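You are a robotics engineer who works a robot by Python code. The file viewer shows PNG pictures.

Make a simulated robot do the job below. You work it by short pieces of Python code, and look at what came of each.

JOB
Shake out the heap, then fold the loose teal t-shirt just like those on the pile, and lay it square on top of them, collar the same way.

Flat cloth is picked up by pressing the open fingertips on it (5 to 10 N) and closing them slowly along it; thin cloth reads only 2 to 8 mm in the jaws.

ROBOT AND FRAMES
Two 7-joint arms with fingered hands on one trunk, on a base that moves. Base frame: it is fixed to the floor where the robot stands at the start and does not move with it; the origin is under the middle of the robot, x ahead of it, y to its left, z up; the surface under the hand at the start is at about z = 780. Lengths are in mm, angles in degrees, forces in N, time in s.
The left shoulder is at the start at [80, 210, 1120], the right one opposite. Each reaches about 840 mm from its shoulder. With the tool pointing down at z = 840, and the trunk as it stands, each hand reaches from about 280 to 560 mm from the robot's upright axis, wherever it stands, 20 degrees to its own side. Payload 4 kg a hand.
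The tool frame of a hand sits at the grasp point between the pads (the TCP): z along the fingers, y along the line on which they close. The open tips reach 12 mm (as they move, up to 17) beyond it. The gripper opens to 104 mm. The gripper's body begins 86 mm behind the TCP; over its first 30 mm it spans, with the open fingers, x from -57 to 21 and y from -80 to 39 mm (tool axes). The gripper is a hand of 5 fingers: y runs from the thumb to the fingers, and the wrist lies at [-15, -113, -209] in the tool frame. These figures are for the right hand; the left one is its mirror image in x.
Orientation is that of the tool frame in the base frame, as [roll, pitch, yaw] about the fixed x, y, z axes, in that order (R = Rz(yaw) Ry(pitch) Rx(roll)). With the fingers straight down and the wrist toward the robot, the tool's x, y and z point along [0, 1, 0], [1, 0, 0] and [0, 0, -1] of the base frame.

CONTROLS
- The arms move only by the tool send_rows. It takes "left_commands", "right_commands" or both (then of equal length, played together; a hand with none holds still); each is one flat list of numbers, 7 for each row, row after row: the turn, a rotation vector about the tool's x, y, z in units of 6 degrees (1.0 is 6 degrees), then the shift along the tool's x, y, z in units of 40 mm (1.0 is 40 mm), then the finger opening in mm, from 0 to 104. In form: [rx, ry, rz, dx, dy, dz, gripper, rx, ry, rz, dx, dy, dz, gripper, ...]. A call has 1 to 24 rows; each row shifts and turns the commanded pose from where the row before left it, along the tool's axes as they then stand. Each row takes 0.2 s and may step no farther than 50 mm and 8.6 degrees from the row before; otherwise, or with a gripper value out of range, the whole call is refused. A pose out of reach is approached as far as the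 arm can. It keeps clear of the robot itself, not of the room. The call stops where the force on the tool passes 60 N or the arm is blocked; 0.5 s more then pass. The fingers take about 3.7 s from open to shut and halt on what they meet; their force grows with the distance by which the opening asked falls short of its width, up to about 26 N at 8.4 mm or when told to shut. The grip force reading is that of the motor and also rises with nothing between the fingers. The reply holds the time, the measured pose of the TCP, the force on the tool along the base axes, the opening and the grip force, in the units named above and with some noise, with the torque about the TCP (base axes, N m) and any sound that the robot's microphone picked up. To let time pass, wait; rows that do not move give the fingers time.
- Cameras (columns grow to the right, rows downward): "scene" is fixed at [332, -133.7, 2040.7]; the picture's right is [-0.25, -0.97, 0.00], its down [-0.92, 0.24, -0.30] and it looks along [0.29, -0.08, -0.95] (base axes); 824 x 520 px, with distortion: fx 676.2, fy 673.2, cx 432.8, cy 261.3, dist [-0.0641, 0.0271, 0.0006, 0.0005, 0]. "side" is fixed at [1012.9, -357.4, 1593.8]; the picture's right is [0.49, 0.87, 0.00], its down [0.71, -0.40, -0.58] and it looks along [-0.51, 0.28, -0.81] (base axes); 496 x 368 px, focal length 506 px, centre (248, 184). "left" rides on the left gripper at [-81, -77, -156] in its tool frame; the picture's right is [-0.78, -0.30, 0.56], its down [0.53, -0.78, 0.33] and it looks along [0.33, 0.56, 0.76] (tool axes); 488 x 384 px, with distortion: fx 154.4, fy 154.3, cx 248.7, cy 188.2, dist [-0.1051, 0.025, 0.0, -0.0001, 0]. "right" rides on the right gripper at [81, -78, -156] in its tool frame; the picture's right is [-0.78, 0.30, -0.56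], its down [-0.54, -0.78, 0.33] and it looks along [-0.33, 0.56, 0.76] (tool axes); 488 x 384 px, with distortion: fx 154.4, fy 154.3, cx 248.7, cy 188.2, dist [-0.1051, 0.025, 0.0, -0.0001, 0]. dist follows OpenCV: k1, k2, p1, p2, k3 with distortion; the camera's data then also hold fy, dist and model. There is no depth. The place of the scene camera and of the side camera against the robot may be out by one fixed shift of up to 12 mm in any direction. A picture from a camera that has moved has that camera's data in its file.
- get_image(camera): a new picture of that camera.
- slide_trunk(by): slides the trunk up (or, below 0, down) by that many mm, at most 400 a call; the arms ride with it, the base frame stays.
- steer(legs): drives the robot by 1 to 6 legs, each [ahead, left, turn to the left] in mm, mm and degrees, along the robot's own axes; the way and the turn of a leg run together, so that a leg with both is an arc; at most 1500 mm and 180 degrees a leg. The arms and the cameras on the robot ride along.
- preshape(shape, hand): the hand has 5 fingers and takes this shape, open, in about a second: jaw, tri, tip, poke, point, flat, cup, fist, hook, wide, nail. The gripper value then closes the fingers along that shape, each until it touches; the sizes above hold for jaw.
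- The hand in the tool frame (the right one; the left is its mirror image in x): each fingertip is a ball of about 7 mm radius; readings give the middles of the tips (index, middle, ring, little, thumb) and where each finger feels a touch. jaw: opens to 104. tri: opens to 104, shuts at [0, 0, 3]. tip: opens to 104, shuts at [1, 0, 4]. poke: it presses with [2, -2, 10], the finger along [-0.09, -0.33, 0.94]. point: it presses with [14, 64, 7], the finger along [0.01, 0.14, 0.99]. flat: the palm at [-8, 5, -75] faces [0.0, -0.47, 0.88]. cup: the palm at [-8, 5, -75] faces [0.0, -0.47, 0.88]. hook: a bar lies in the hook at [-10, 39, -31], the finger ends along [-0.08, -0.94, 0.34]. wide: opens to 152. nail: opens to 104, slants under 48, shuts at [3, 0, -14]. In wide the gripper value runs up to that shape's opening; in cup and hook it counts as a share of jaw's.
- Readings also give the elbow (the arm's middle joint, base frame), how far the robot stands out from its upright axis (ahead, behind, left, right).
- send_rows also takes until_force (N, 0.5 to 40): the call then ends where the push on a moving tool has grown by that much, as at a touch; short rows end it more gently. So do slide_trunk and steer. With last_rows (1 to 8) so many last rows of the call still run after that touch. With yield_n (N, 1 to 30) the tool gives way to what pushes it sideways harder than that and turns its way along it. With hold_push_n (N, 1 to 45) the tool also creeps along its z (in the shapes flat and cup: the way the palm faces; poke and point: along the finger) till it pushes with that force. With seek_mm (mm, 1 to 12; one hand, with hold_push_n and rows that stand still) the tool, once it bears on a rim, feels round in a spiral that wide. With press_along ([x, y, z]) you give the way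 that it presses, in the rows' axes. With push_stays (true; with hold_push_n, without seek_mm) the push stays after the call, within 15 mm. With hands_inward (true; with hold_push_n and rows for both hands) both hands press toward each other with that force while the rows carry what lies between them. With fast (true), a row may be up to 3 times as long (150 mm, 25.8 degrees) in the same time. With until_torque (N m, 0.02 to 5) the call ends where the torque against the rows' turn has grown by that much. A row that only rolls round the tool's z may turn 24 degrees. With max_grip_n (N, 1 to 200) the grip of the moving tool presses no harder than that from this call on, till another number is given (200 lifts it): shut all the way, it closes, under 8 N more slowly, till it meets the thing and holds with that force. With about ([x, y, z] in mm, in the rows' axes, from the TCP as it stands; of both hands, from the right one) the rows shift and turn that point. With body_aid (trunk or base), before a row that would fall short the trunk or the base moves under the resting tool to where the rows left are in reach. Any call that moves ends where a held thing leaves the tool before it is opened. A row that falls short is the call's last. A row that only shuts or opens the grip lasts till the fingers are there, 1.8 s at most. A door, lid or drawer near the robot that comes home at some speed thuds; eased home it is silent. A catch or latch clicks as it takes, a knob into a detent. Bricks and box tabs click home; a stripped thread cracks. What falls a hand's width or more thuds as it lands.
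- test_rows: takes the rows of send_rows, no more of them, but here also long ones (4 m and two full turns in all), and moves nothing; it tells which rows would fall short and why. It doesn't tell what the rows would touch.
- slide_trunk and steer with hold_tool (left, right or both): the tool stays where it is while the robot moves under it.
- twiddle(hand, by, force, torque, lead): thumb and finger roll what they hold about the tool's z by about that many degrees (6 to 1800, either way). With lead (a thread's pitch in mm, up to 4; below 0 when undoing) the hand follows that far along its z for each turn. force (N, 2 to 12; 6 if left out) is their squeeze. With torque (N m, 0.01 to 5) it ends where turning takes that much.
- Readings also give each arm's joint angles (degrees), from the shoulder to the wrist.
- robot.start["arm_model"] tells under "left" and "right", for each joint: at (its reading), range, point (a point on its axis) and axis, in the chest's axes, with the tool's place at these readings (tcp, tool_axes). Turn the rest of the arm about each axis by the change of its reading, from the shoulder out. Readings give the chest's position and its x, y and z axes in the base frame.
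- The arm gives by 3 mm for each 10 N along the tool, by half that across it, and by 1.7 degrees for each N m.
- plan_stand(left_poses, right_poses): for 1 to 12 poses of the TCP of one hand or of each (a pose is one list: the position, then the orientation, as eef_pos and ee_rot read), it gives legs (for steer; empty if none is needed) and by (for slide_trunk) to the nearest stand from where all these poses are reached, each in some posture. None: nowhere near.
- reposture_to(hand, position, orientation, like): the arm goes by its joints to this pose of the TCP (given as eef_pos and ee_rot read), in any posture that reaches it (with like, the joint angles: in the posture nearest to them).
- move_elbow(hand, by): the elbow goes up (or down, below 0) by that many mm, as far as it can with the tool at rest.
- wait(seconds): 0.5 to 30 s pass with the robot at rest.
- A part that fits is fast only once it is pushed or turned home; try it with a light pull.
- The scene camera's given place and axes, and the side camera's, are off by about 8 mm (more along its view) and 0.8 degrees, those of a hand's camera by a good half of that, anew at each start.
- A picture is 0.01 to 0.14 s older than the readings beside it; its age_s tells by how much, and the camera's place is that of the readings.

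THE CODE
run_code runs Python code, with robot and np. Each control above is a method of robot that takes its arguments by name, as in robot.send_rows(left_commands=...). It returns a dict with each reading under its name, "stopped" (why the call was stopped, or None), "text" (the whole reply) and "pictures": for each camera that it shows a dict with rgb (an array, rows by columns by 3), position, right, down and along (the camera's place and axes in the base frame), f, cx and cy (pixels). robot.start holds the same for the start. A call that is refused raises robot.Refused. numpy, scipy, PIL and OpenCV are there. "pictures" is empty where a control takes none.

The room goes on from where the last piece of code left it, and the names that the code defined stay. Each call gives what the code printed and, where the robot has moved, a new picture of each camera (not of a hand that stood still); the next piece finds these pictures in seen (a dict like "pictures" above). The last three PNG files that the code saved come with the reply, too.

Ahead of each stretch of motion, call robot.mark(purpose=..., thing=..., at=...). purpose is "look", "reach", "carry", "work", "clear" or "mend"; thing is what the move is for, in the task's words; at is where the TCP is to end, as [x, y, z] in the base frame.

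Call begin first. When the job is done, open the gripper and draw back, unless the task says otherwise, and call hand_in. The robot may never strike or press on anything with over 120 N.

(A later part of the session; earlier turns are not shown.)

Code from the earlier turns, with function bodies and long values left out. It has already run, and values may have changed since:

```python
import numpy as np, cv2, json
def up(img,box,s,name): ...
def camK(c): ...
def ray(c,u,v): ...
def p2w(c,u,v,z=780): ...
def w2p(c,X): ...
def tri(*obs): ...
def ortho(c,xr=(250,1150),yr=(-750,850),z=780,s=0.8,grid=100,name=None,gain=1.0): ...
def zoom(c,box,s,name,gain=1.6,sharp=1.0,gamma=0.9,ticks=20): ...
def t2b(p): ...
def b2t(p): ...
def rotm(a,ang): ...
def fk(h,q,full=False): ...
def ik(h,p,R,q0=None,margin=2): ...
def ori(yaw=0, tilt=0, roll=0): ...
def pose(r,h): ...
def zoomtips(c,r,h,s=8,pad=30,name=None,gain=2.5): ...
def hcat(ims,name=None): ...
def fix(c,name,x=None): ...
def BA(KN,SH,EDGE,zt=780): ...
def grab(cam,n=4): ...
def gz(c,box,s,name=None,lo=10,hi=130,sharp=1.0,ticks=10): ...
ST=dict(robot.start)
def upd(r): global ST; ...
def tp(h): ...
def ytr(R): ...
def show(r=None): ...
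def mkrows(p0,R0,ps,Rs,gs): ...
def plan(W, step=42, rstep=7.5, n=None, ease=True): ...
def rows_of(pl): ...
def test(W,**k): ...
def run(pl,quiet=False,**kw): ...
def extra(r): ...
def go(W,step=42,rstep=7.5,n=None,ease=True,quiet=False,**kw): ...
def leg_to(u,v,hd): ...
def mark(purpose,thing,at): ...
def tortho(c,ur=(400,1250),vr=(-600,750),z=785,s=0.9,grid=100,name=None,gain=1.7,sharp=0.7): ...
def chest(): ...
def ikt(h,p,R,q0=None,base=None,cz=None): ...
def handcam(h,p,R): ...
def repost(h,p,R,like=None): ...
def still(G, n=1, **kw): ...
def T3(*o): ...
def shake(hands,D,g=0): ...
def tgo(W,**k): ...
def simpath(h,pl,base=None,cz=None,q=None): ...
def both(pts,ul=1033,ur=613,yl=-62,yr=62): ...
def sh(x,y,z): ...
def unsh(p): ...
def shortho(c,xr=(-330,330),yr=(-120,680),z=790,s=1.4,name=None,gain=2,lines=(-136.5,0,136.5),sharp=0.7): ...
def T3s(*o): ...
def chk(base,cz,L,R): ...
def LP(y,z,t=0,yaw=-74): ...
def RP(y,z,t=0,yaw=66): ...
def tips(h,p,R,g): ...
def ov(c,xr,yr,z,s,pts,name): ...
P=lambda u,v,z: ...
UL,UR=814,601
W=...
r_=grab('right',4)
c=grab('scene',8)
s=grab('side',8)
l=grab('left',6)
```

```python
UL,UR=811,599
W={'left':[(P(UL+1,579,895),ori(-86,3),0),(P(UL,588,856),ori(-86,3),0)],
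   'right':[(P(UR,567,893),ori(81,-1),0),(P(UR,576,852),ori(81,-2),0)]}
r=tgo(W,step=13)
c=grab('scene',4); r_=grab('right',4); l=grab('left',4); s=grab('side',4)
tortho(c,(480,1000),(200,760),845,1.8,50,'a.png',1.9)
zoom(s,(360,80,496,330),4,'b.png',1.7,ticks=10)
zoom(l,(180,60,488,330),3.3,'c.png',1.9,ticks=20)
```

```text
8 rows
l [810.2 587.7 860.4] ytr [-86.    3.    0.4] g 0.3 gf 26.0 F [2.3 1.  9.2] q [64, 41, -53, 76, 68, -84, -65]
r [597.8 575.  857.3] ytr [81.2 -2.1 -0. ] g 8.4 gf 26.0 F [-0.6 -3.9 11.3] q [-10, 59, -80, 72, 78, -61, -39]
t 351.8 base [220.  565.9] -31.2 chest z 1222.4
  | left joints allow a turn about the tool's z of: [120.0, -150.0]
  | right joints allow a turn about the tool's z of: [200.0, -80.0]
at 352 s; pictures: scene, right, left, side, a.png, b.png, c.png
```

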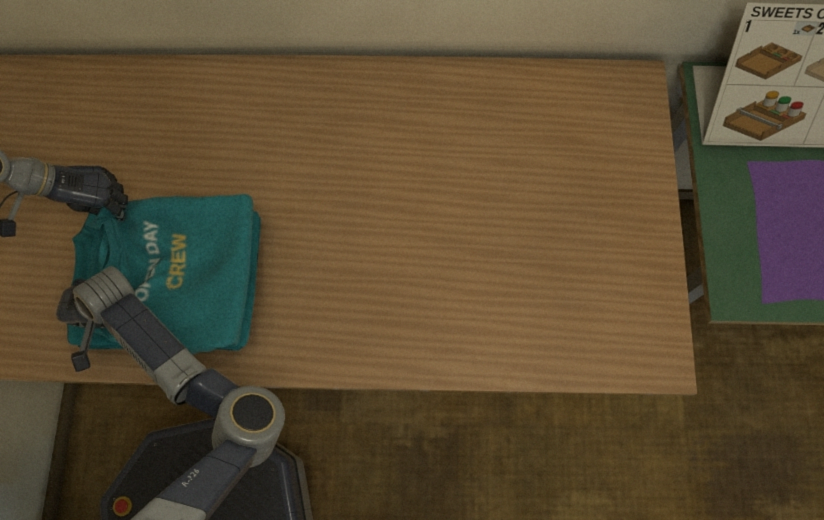

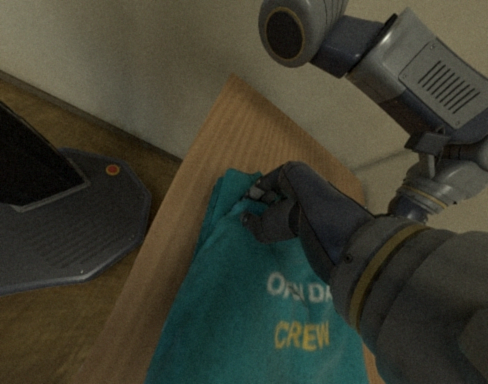

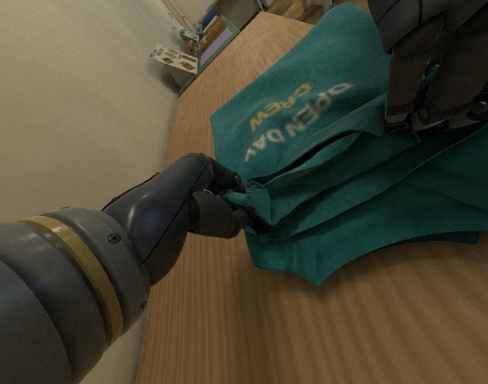

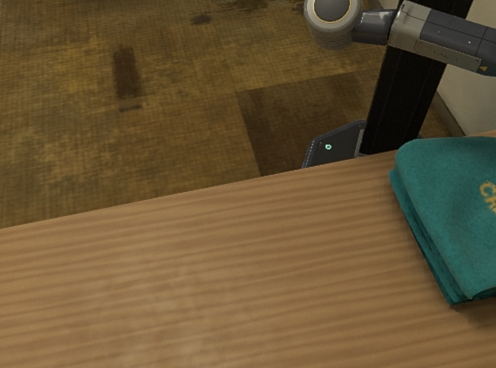

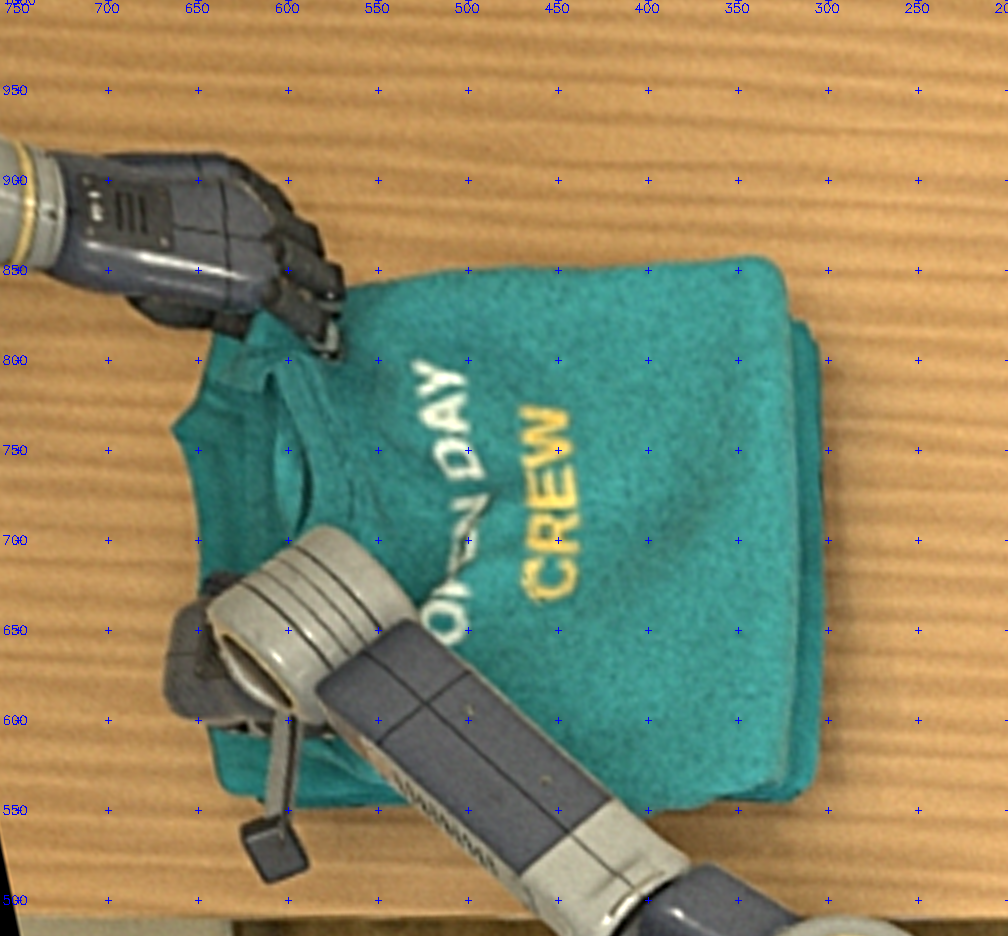

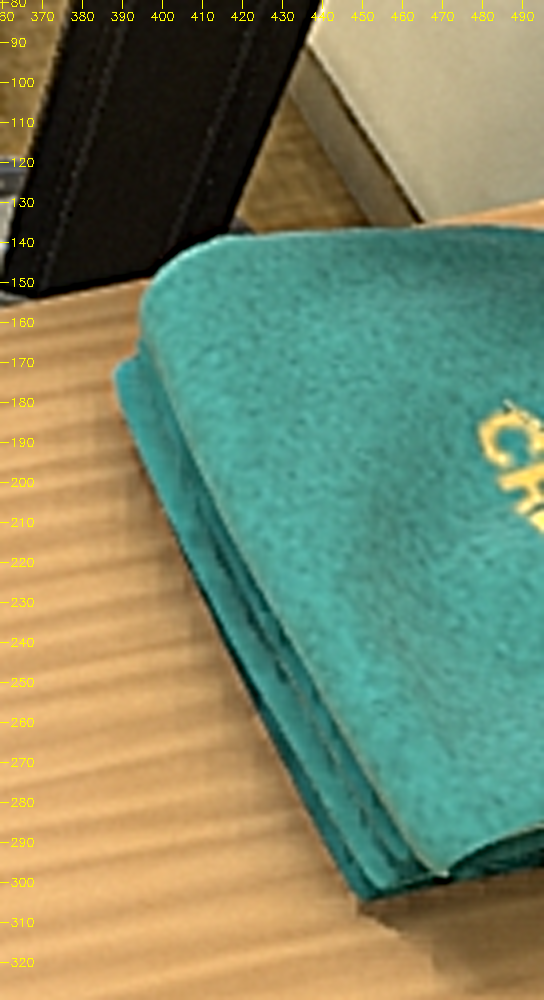

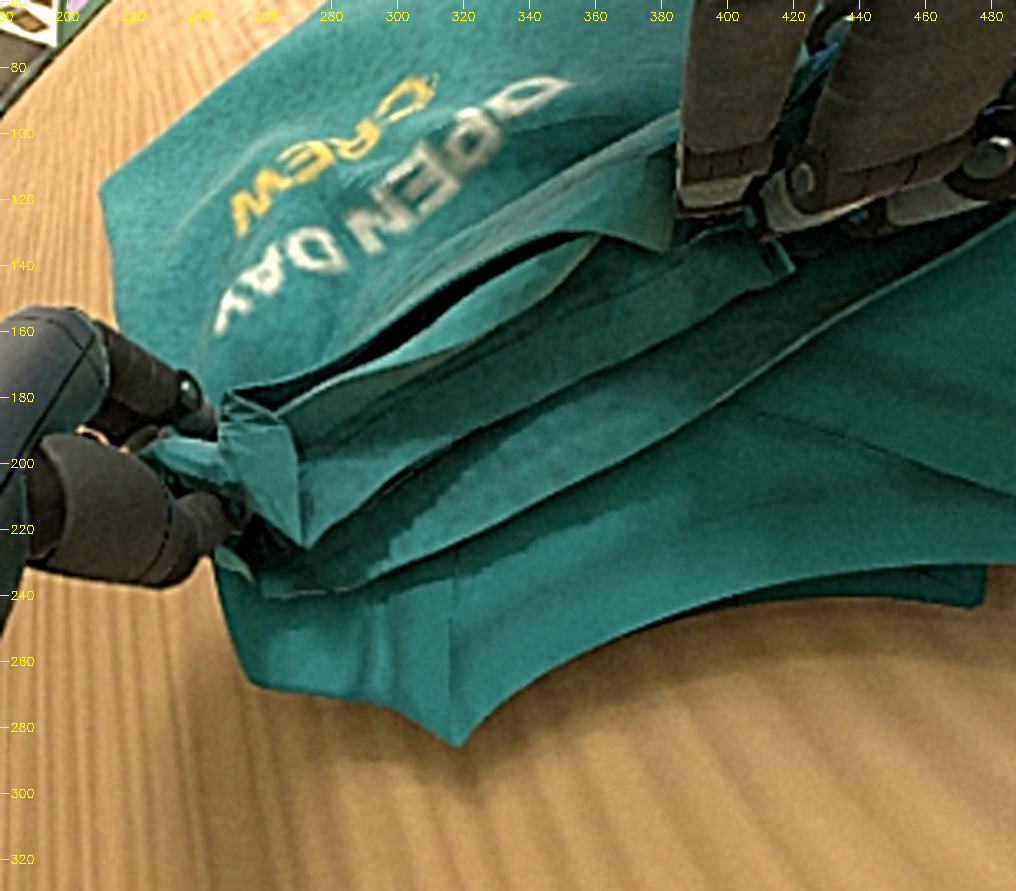

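```python
mark('clear','folded teal t-shirt on the pile',np.array([811,665,905.]))
RL=ori(-86,3); RR=ori(81,-2)
WL=[];WR=[]
for i in range(1,10):
    g=5.6*i
    dv=max(0,(g-10))*0.55
    dz=min(9,3*i)+max(0,i-3)*0.8
    WL.append((P(UL,588+dv,857+dz),RL,g+3)); WR.append((P(UR,576+dv,853+dz),RR,g+9))
# one row for each small step
def rows(h,Wh):
    p,R=tp(h); out=[]
    p=Wh[0][0]*0+np.array([Wh[0][0][0],588 if h=='left' else 576,860 if h=='left' else 857.])
    for q,Rq,g in Wh:
        d=Rq.T@(q-p)/40; out+= [0,0,0,*d.tolist(),float(g)]; p=q
    return out
r=go({'left':WL,'right':WR},n=9,ease=False)
c=grab('scene',4); r_=grab('right',4); l=grab('left',4)
tortho(c,(480,1000),(200,760),850,1.8,50,'a.png',1.9)
zoom(r_,(150,130,370,350),4.2,'b.png',1.7,ticks=20)
zoom(l,(180,60,488,330),3.3,'c.png',1.9,ticks=20)
```

```text
9 rows
l [811.8 610.  867.6] ytr [-86.    2.8  -0.4] g 51.4 gf 0.0 F [ 1.1 -0.6  0.2] q [66, 42, -52, 76, 69, -88, -66]
r [599.8 598.2 861.3] ytr [80.7 -2.2  0.2] g 60.5 gf 0.0 F [ 0.4 -1.9  0.1] q [-14, 60, -79, 71, 77, -60, -36]
t 355.1 base [220.  565.9] -31.2 chest z 1222.0
  | left joints allow a turn about the tool's z of: [120.0, -150.0]
  | right joints allow a turn about the tool's z of: [190.0, -70.0]
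at 356 s; pictures: scene, right, left, side, a.png, b.png, c.png
```

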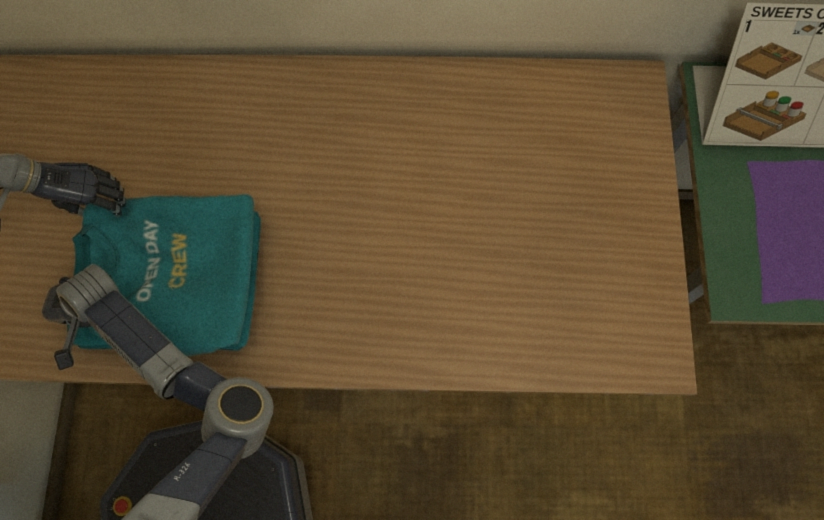

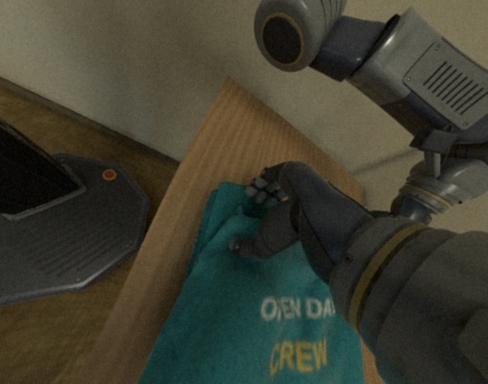

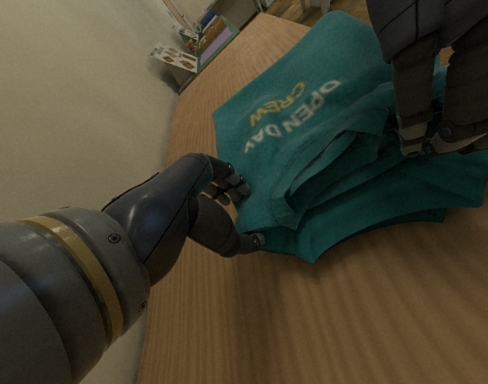

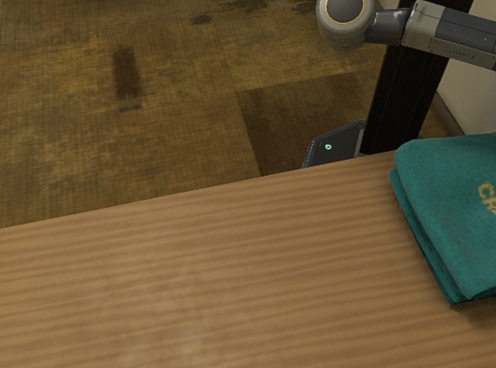

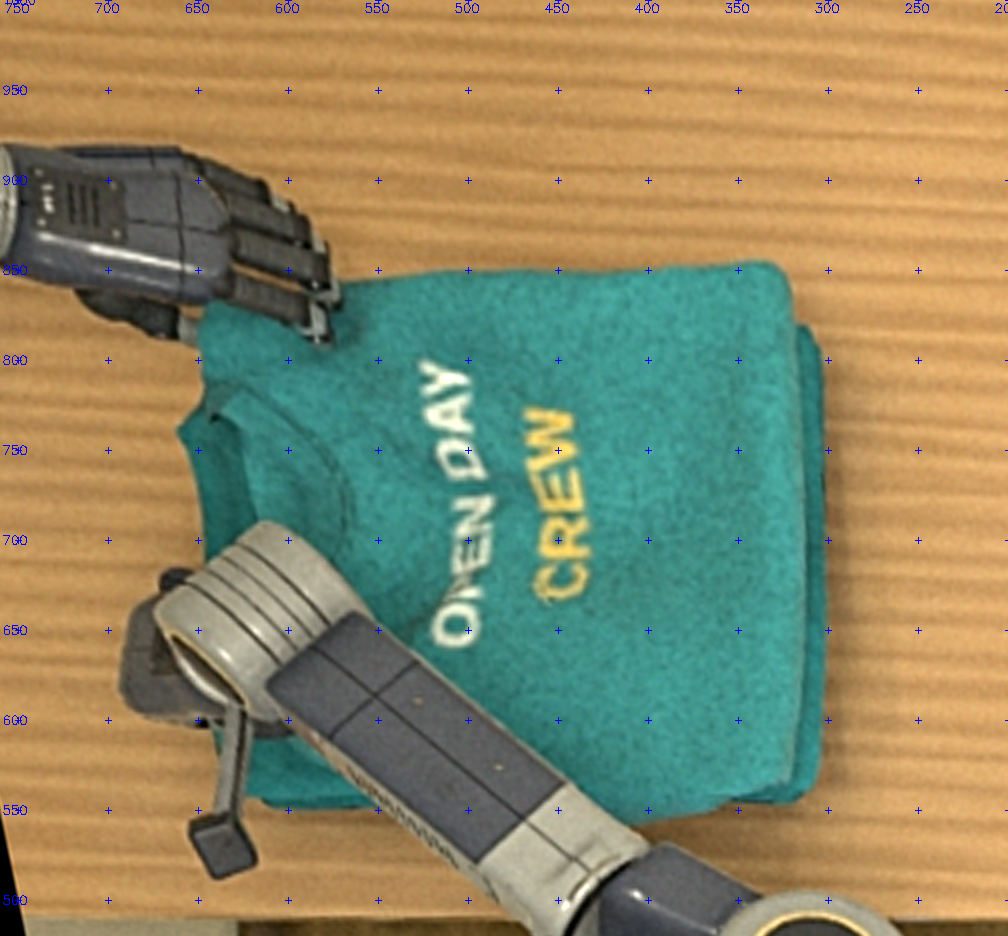

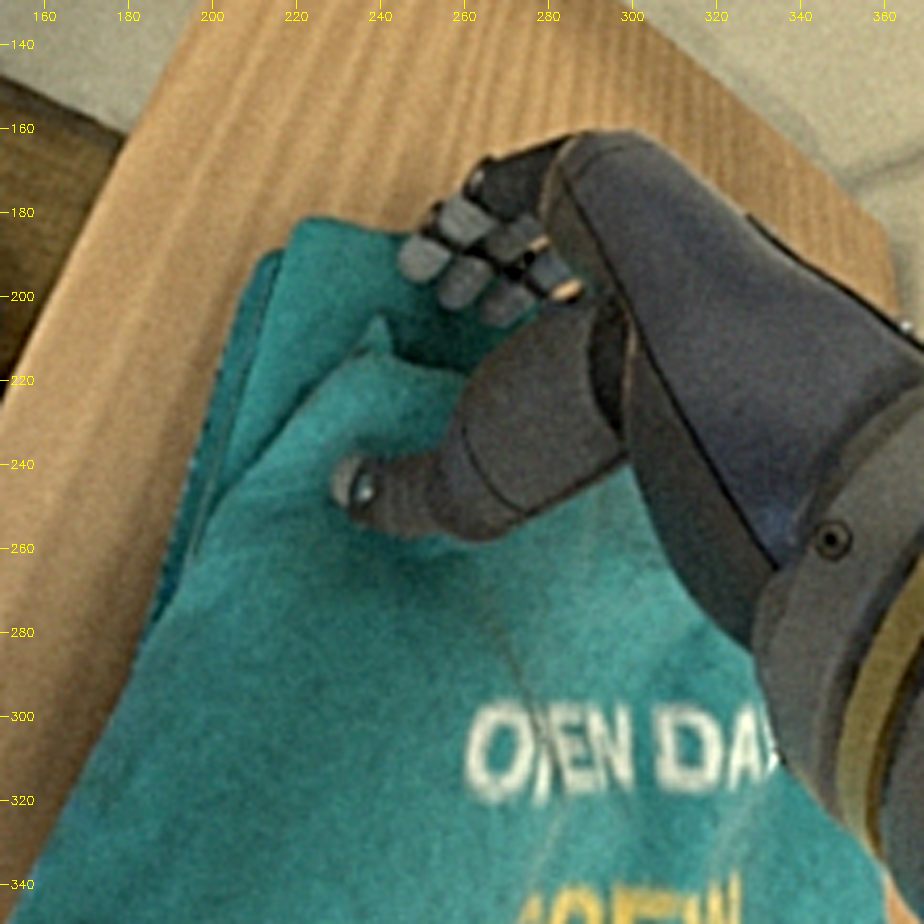

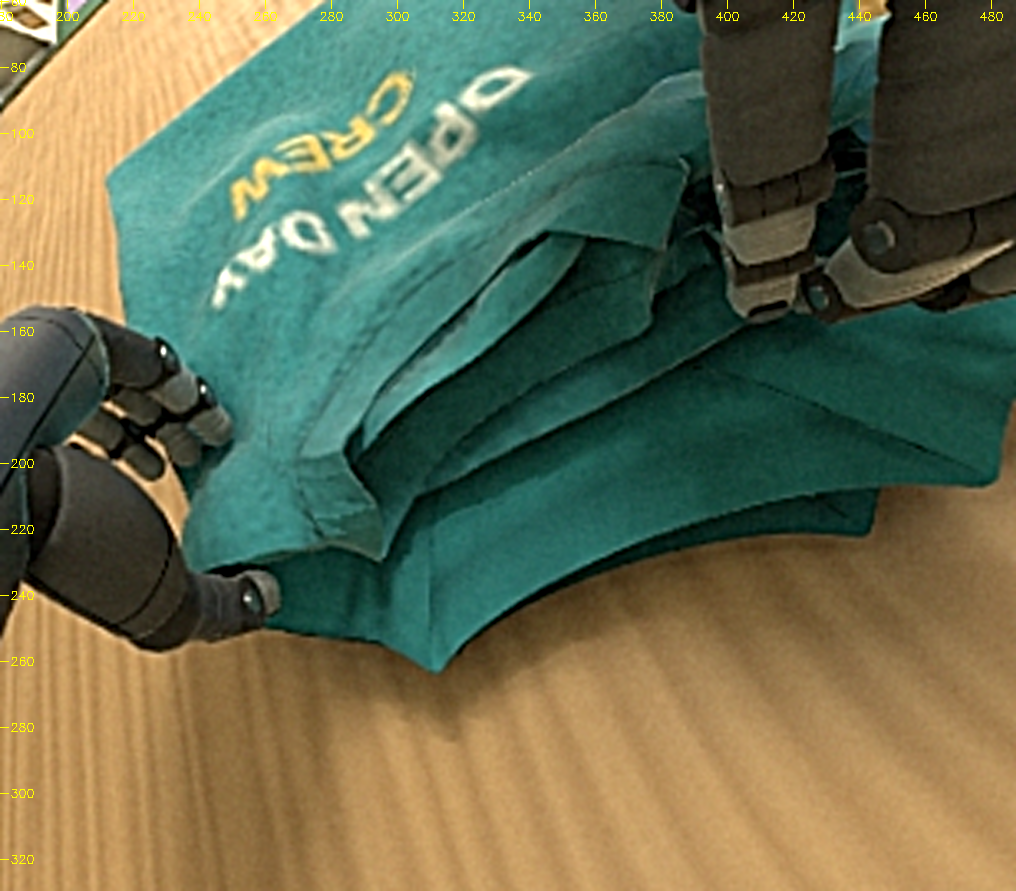

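```python
W={'left':[(P(UL+1,640,876),RL,54),(P(UL+3,668,892),RL,56)],
   'right':[(P(UR-4,628,864),RR,60),(P(UR-8,656,870),RR,60)]}
r=tgo(W,step=9)
c=grab('scene',4); r_=grab('right',4); l=grab('left',4)
tortho(c,(480,1000),(200,760),850,1.8,50,'a.png',1.9)
zoom(r_,(150,160,370,384),4.2,'b.png',1.7,ticks=20)
zoom(l,(200,40,488,300),3.5,'c.png',1.9,ticks=20)
```

```text
8 rows
l [813.6 668.6 891.3] ytr [-86.    2.8   0.1] g 54.9 gf 0.1 F [ 0.  -0.1  2.1] q [72, 44, -49, 76, 72, -94, -70]
r [590.6 656.6 870.2] ytr [81.2 -1.7 -0. ] g 59.5 gf 0.1 F [ 0.4 -0.7 -0.2] q [-23, 61, -77, 68, 75, -58, -30]
t 357.7 base [220.  565.9] -31.2 chest z 1222.0
  | left joints allow a turn about the tool's z of: [120.0, -150.0]
  | right joints allow a turn about the tool's z of: [100.0, -60.0]
at 358 s; pictures: scene, right, left, side, a.png, b.png, c.png
```

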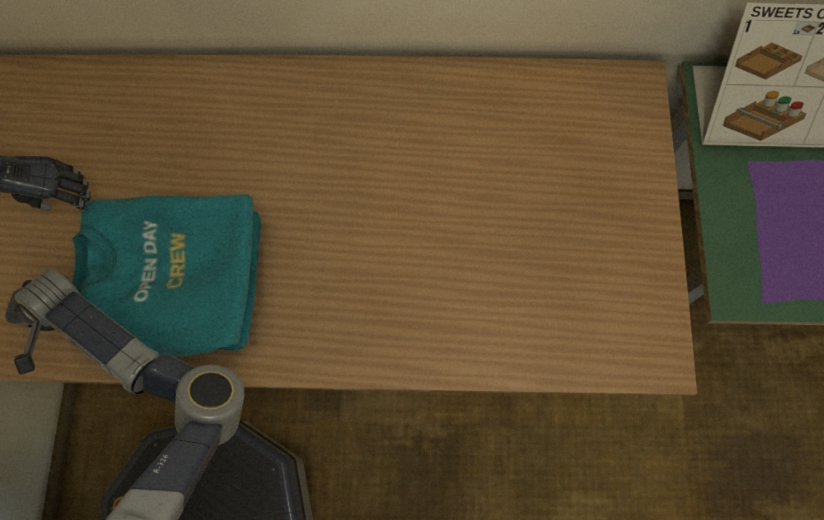

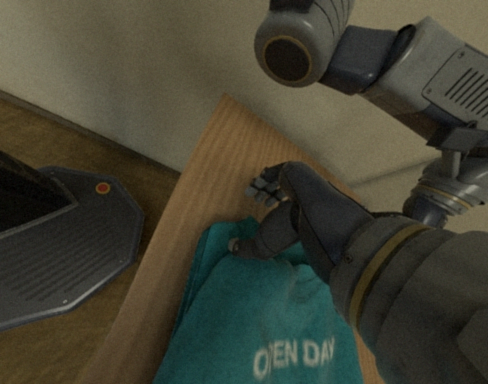

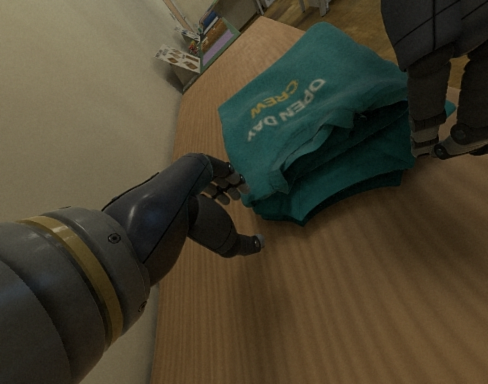

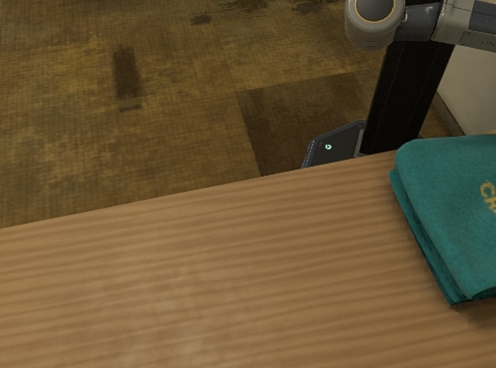

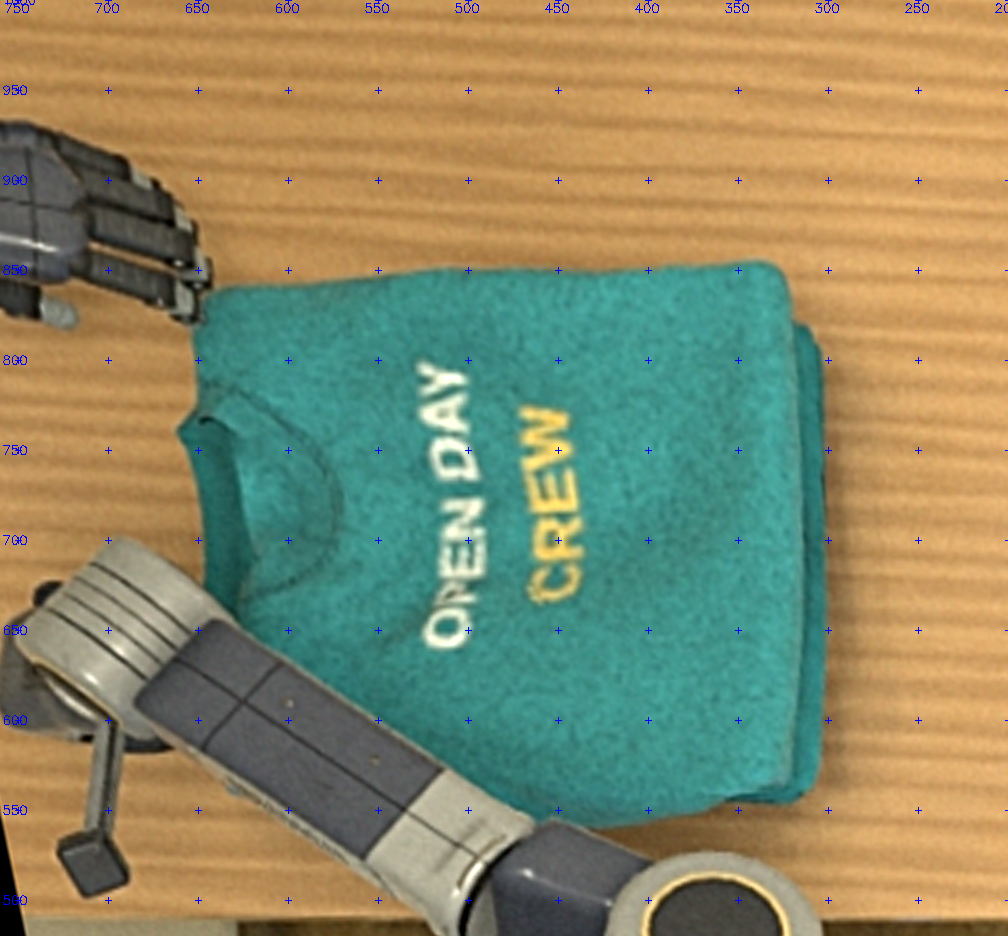

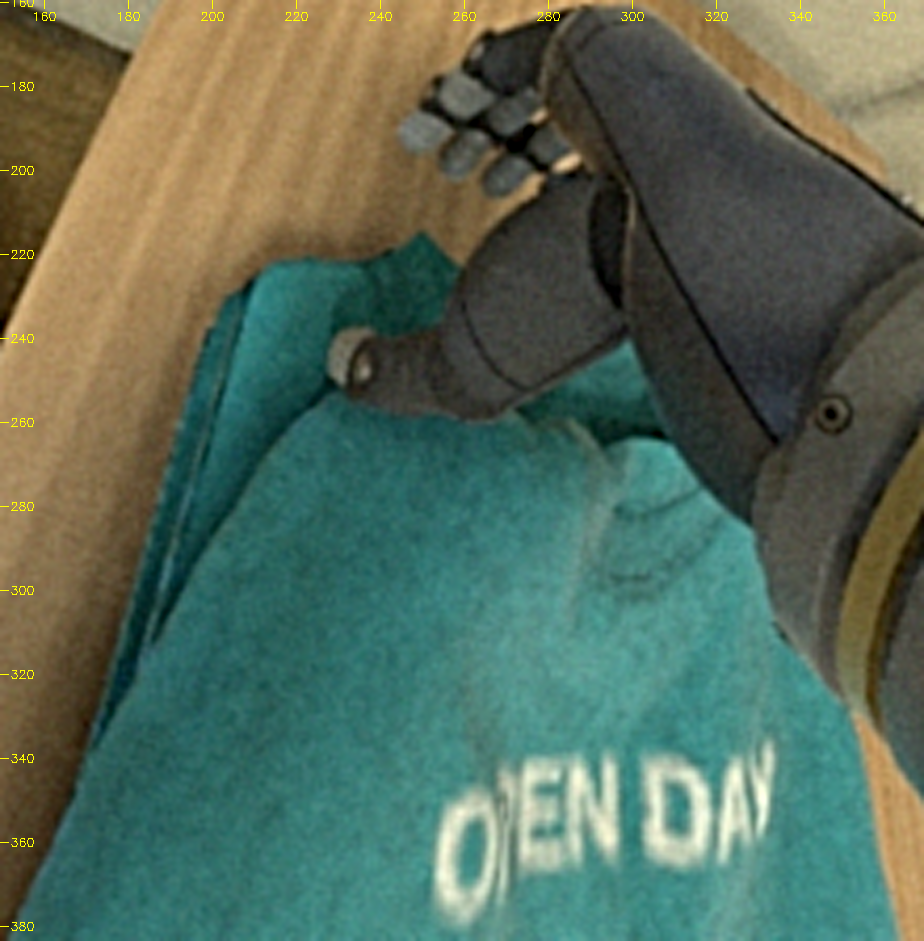

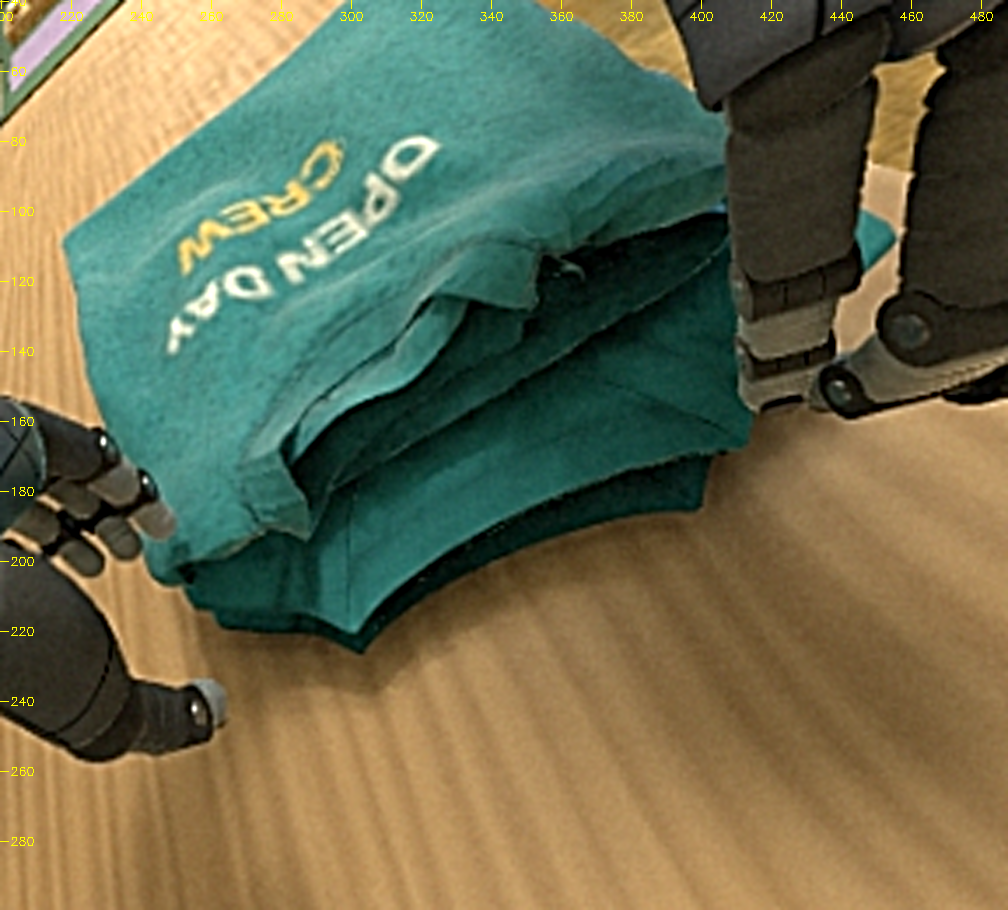

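```python
mark('clear','folded teal t-shirt on the pile',np.array([500,650,930.]))
W={'right':[(P(575,668,905),ori(78,0),60),(P(505,655,930),ori(68,0),60)]}
r=tgo(W,step=25)
c=grab('scene',8); r_=grab('right',8); l=grab('left',8)
tortho(c,(500,900),(270,720),855,2.4,50,'a.png',1.9)
zoom(r_,(200,160,440,384),4.2,'b.png',1.9,ticks=20)
zoom(l,(230,50,470,240),4.5,'c.png',2.0,ticks=10)
```

```text
6 rows
l [814.1 668.7 891.2] ytr [-86.    2.8   0. ] g 54.9 gf 0.0 F [-0.5  0.8  0.7] q [72, 44, -49, 76, 72, -94, -70]
r [505.  654.7 930.1] ytr [68.1 -0.  -0.1] g 59.5 gf 0.1 F [ 0.7 -0.6 -1.6] q [-15, 62, -82, 98, 56, -64, 10]
t 359.5 base [220.  565.9] -31.2 chest z 1222.0
  | right joints allow a turn about the tool's z of: [70.0, -160.0]
at 360 s; pictures: scene, right, side, a.png, b.png, c.png
```

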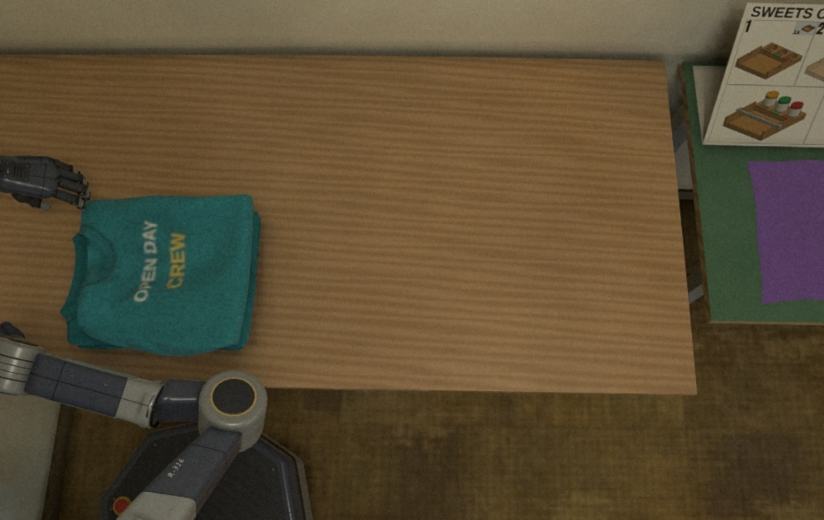

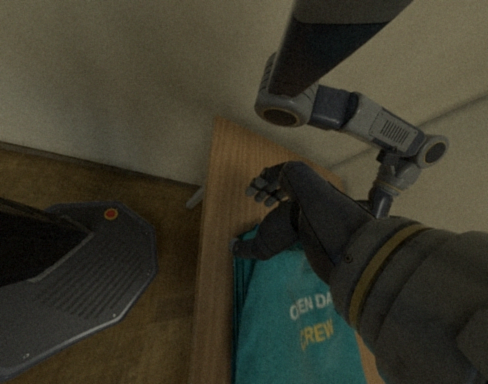

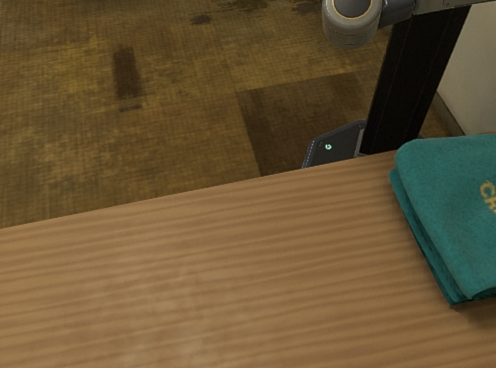

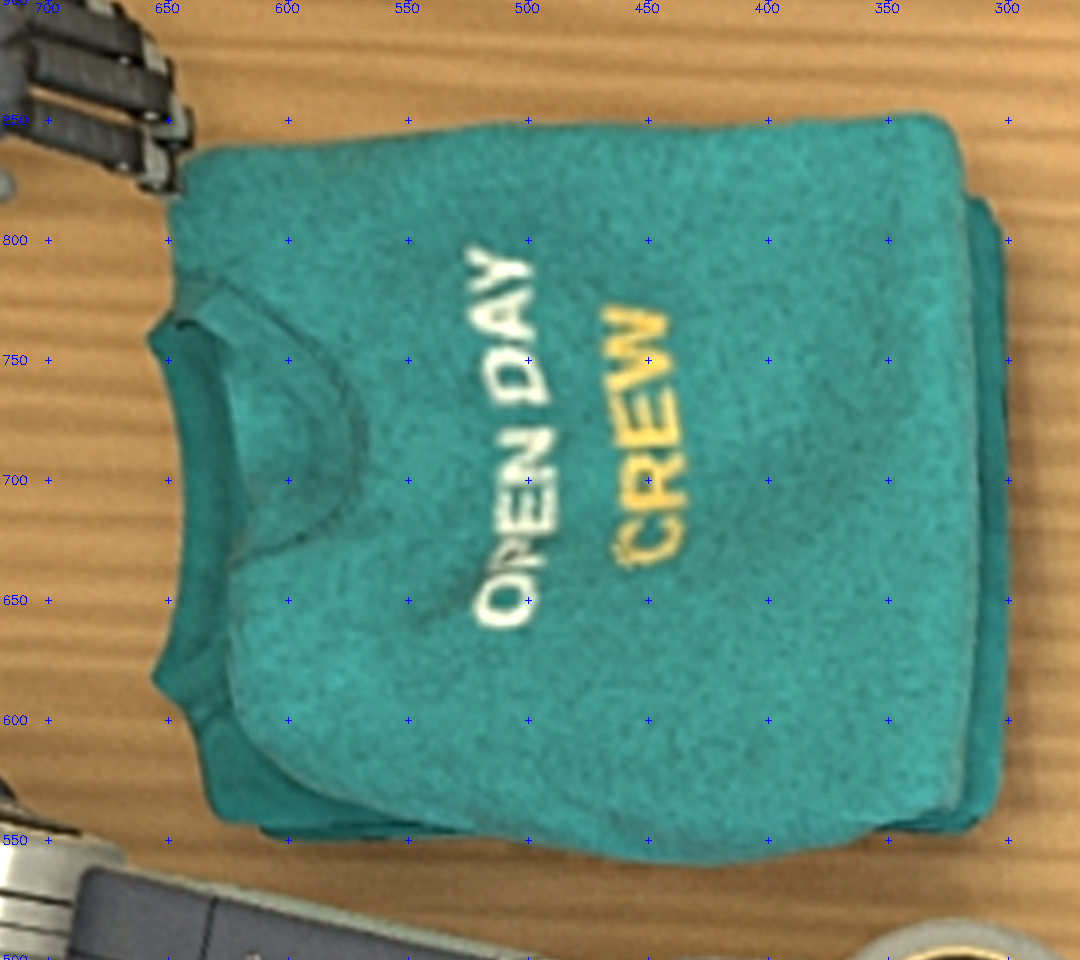

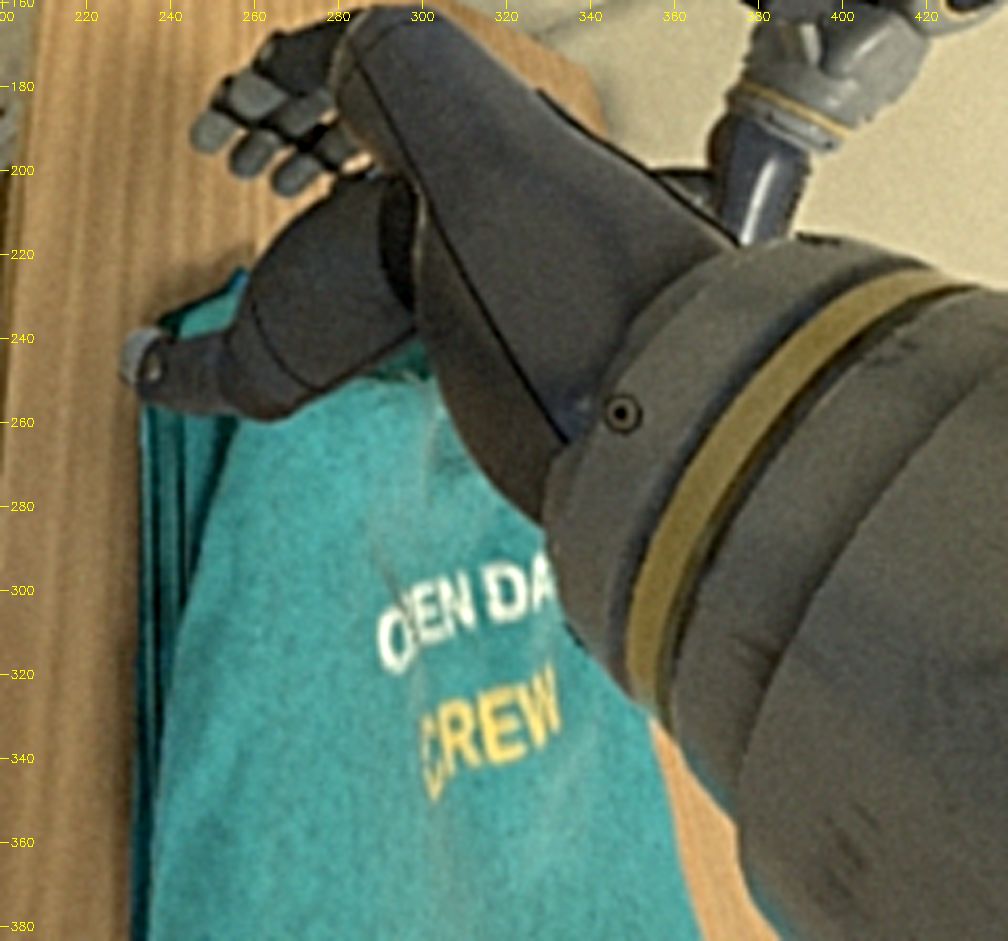

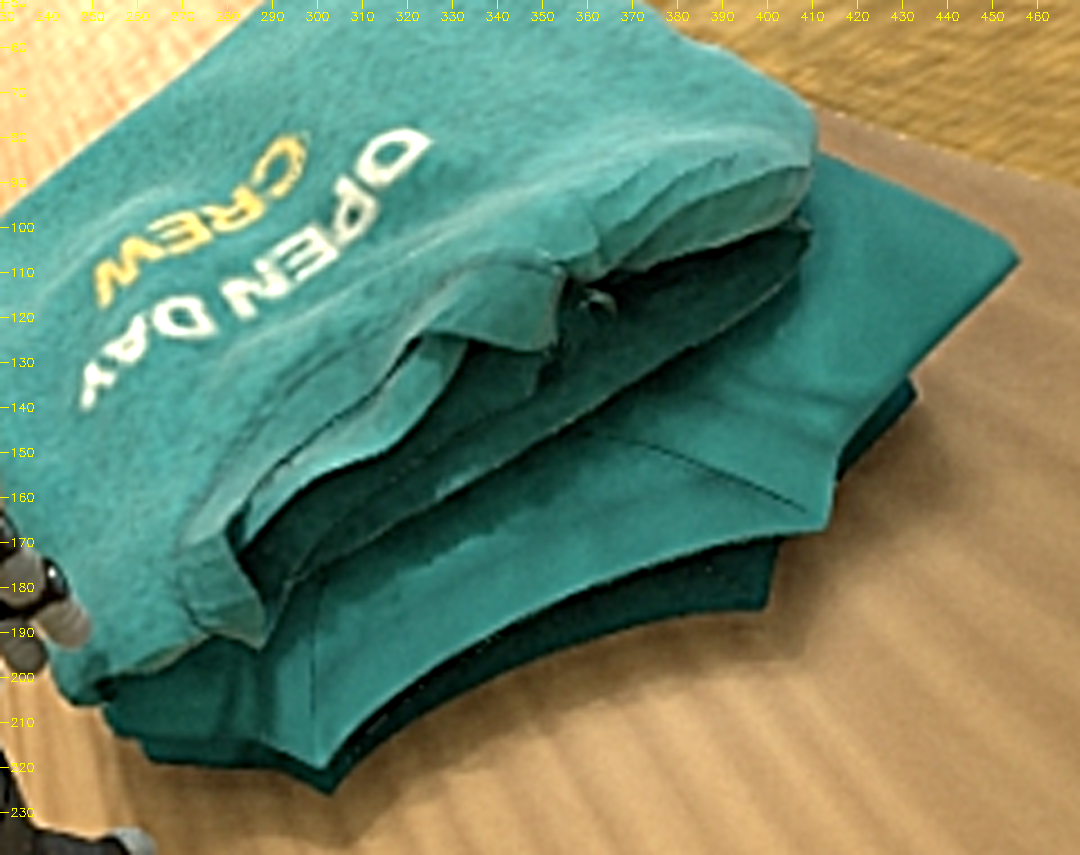

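```python
zoom(c,(55,215,135,350),8,'a.png',2.2,ticks=5)
gz(l,(300,70,425,165),9,'b.png',lo=5,hi=110,ticks=5)
def sc(u,v,z=855): 
    q=w2p(c,t2b(np.array([u,v,z],float))); return (c,float(q[0]),float(q[1]))
print('band end',T3(sc(666,624),(l,353,109)))
print('far tip',T3(sc(768,647),(l,288,193)))
print('neck pt',T3(sc(693,614),(l,324,123)))
print('roll near',T3(sc(590,608),(l,410,86)))
print('front neck seam',T3(sc(720,567),(l,297,131)))
print('pile near tip',T3(sc(617,656),(l,412,166)))
print('pile far tip',T3(sc(760,658),(l,301,220)))
for px in [(348,137),(362,117),(408,103),(360,144),(300,176),(394,118)]:
    print(px,[np.round(b2t(p2w(l,*px,z))).tolist() for z in (840,850,860)])
print(b2t(np.array(l['position'])))
```

```text
band end ([656.0, 608.0, 885.0], [2.6, 2.6])
far tip ([768.0, 648.0, 853.0], [0.3, 0.3])
neck pt ([685.0, 600.0, 881.0], [0.2, 0.2])
roll near ([587.0, 605.0, 862.0], [1.5, 1.5])
front neck seam ([717.0, 564.0, 860.0], [1.5, 1.5])
pile near tip ([625.0, 676.0, 820.0], [0.3, 0.3])
pile far tip ([772.0, 679.0, 820.0], [0.3, 0.3])
(348, 137) [[663.0, 608.0, 840.0], [666.0, 615.0, 850.0], [669.0, 622.0, 860.0]]
(362, 117) [[632.0, 591.0, 840.0], [636.0, 599.0, 850.0], [641.0, 607.0, 860.0]]
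(408, 103) [[586.0, 609.0, 840.0], [593.0, 616.0, 850.0], [600.0, 623.0, 860.0]]
(360, 144) [[658.0, 627.0, 840.0], [661.0, 633.0, 850.0], [665.0, 639.0, 860.0]]
(300, 176) [[745.0, 625.0, 840.0], [744.0, 631.0, 850.0], [743.0, 638.0, 860.0]]
(394, 118) [[608.0, 618.0, 840.0], [614.0, 625.0, 850.0], [620.0, 631.0, 860.0]]
[ 729.8  748.4 1039. ]
at 360 s; pictures: a.png, b.png
```

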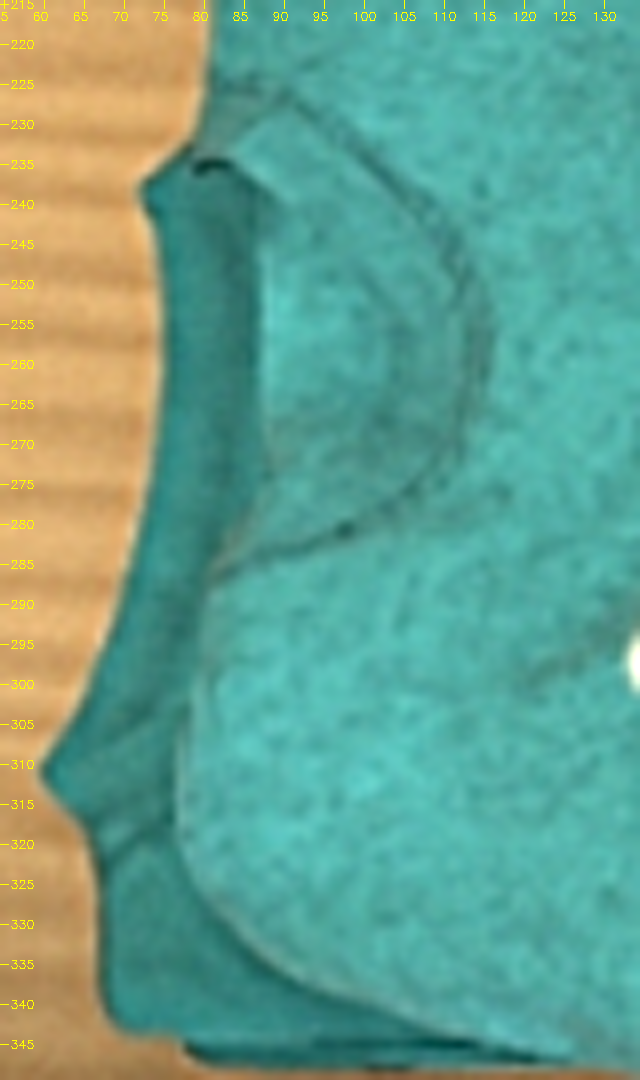

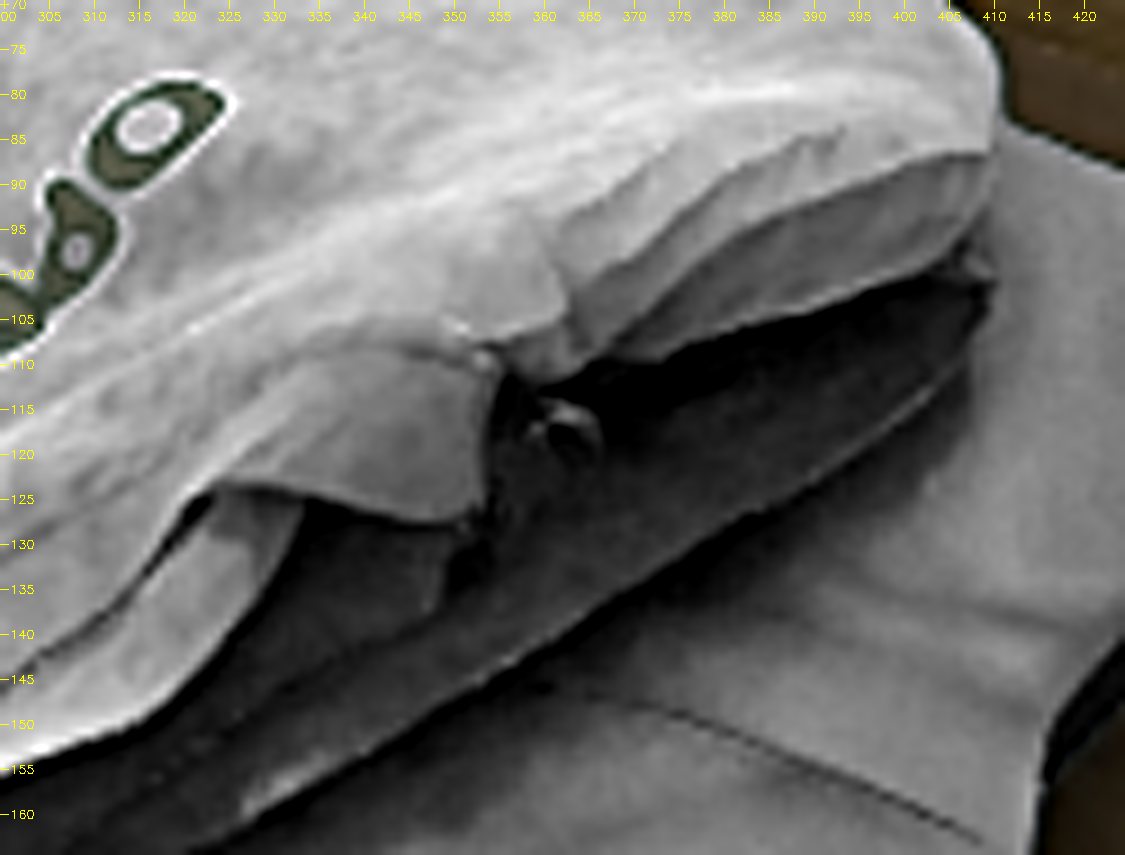

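```python
l0=l; c0=c
print(ST['left_fingertips'])
def thumb_pose(t,R,g):
    return np.array(t,float)-R@np.array([0,-g/2-8,2.5])
for yaw in (-90,-80,-70):
  for tilt in (35,45):
    R=ori(yaw,tilt)
    print(yaw,tilt,[ikt('left',thumb_pose(t,R,64),R,ST['left_joint angles']) for t in [(625,665,856),(625,585,852)]])
print(ikt('right',P(480,470,960),ori(55,0),ST['right_joint angles']))
```

```text
[[-5.9, 35.8, 4.3], [11.0, 34.6, 4.3], [28.3, 35.5, 0.2], [43.1, 37.2, -12.2], [-0.2, -35.2, 2.8]]
-90 35 [(array([ 105.,    8.,  -53.,   94.,   80., -113.,  -86.]), np.float64(22.3), array([390., 742., 923.])), (array([  80.,   -6.,  -33.,  102.,   70., -109.,  -88.]), np.float64(0.0), array([359., 679., 925.]))]
-90 45 [(array([ 105.,   11.,  -53.,   86.,   90., -113.,  -90.]), np.float64(27.8), array([394., 753., 924.])), (array([  83.,   -5.,  -31.,   96.,   79., -111.,  -92.]), np.float64(0.0), array([361., 678., 924.]))]
-80 35 [(array([  39.,   -4.,   24.,  103.,   76., -113.,  -88.]), np.float64(0.0), array([358., 693., 924.])), (array([  84.,  -13.,  -30.,  107.,   66., -105.,  -89.]), np.float64(0.0), array([337., 646., 933.]))]
-80 45 [(array([  14.,   -5.,   51.,   95.,   86., -113.,  -91.]), np.float64(0.0), array([353., 705., 924.])), (array([  83.,  -13.,  -25.,  101.,   76., -107.,  -93.]), np.float64(0.0), array([339., 647., 933.]))]
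-70 35 [(array([  89.,  -10.,  -18.,  107.,   70., -112.,  -89.]), np.float64(0.0), array([353., 648., 930.])), (array([ 77., -19., -22., 112.,  65., -97., -89.]), np.float64(0.0), array([310., 627., 945.]))]
-70 45 [(array([  83.,  -10.,   -9.,  100.,   80., -113.,  -92.]), np.float64(0.0), array([352., 655., 929.])), (array([  84.,  -20.,  -21.,  106.,   74., -102.,  -95.]), np.float64(0.0), array([319., 615., 946.]))]
(array([ 28.,  62., -89., 122.,  63., -69.,   5.]), np.float64(0.0), array([ 298.,  112., 1081.]))
at 360 s; pictures: none, as the robot has not moved
```

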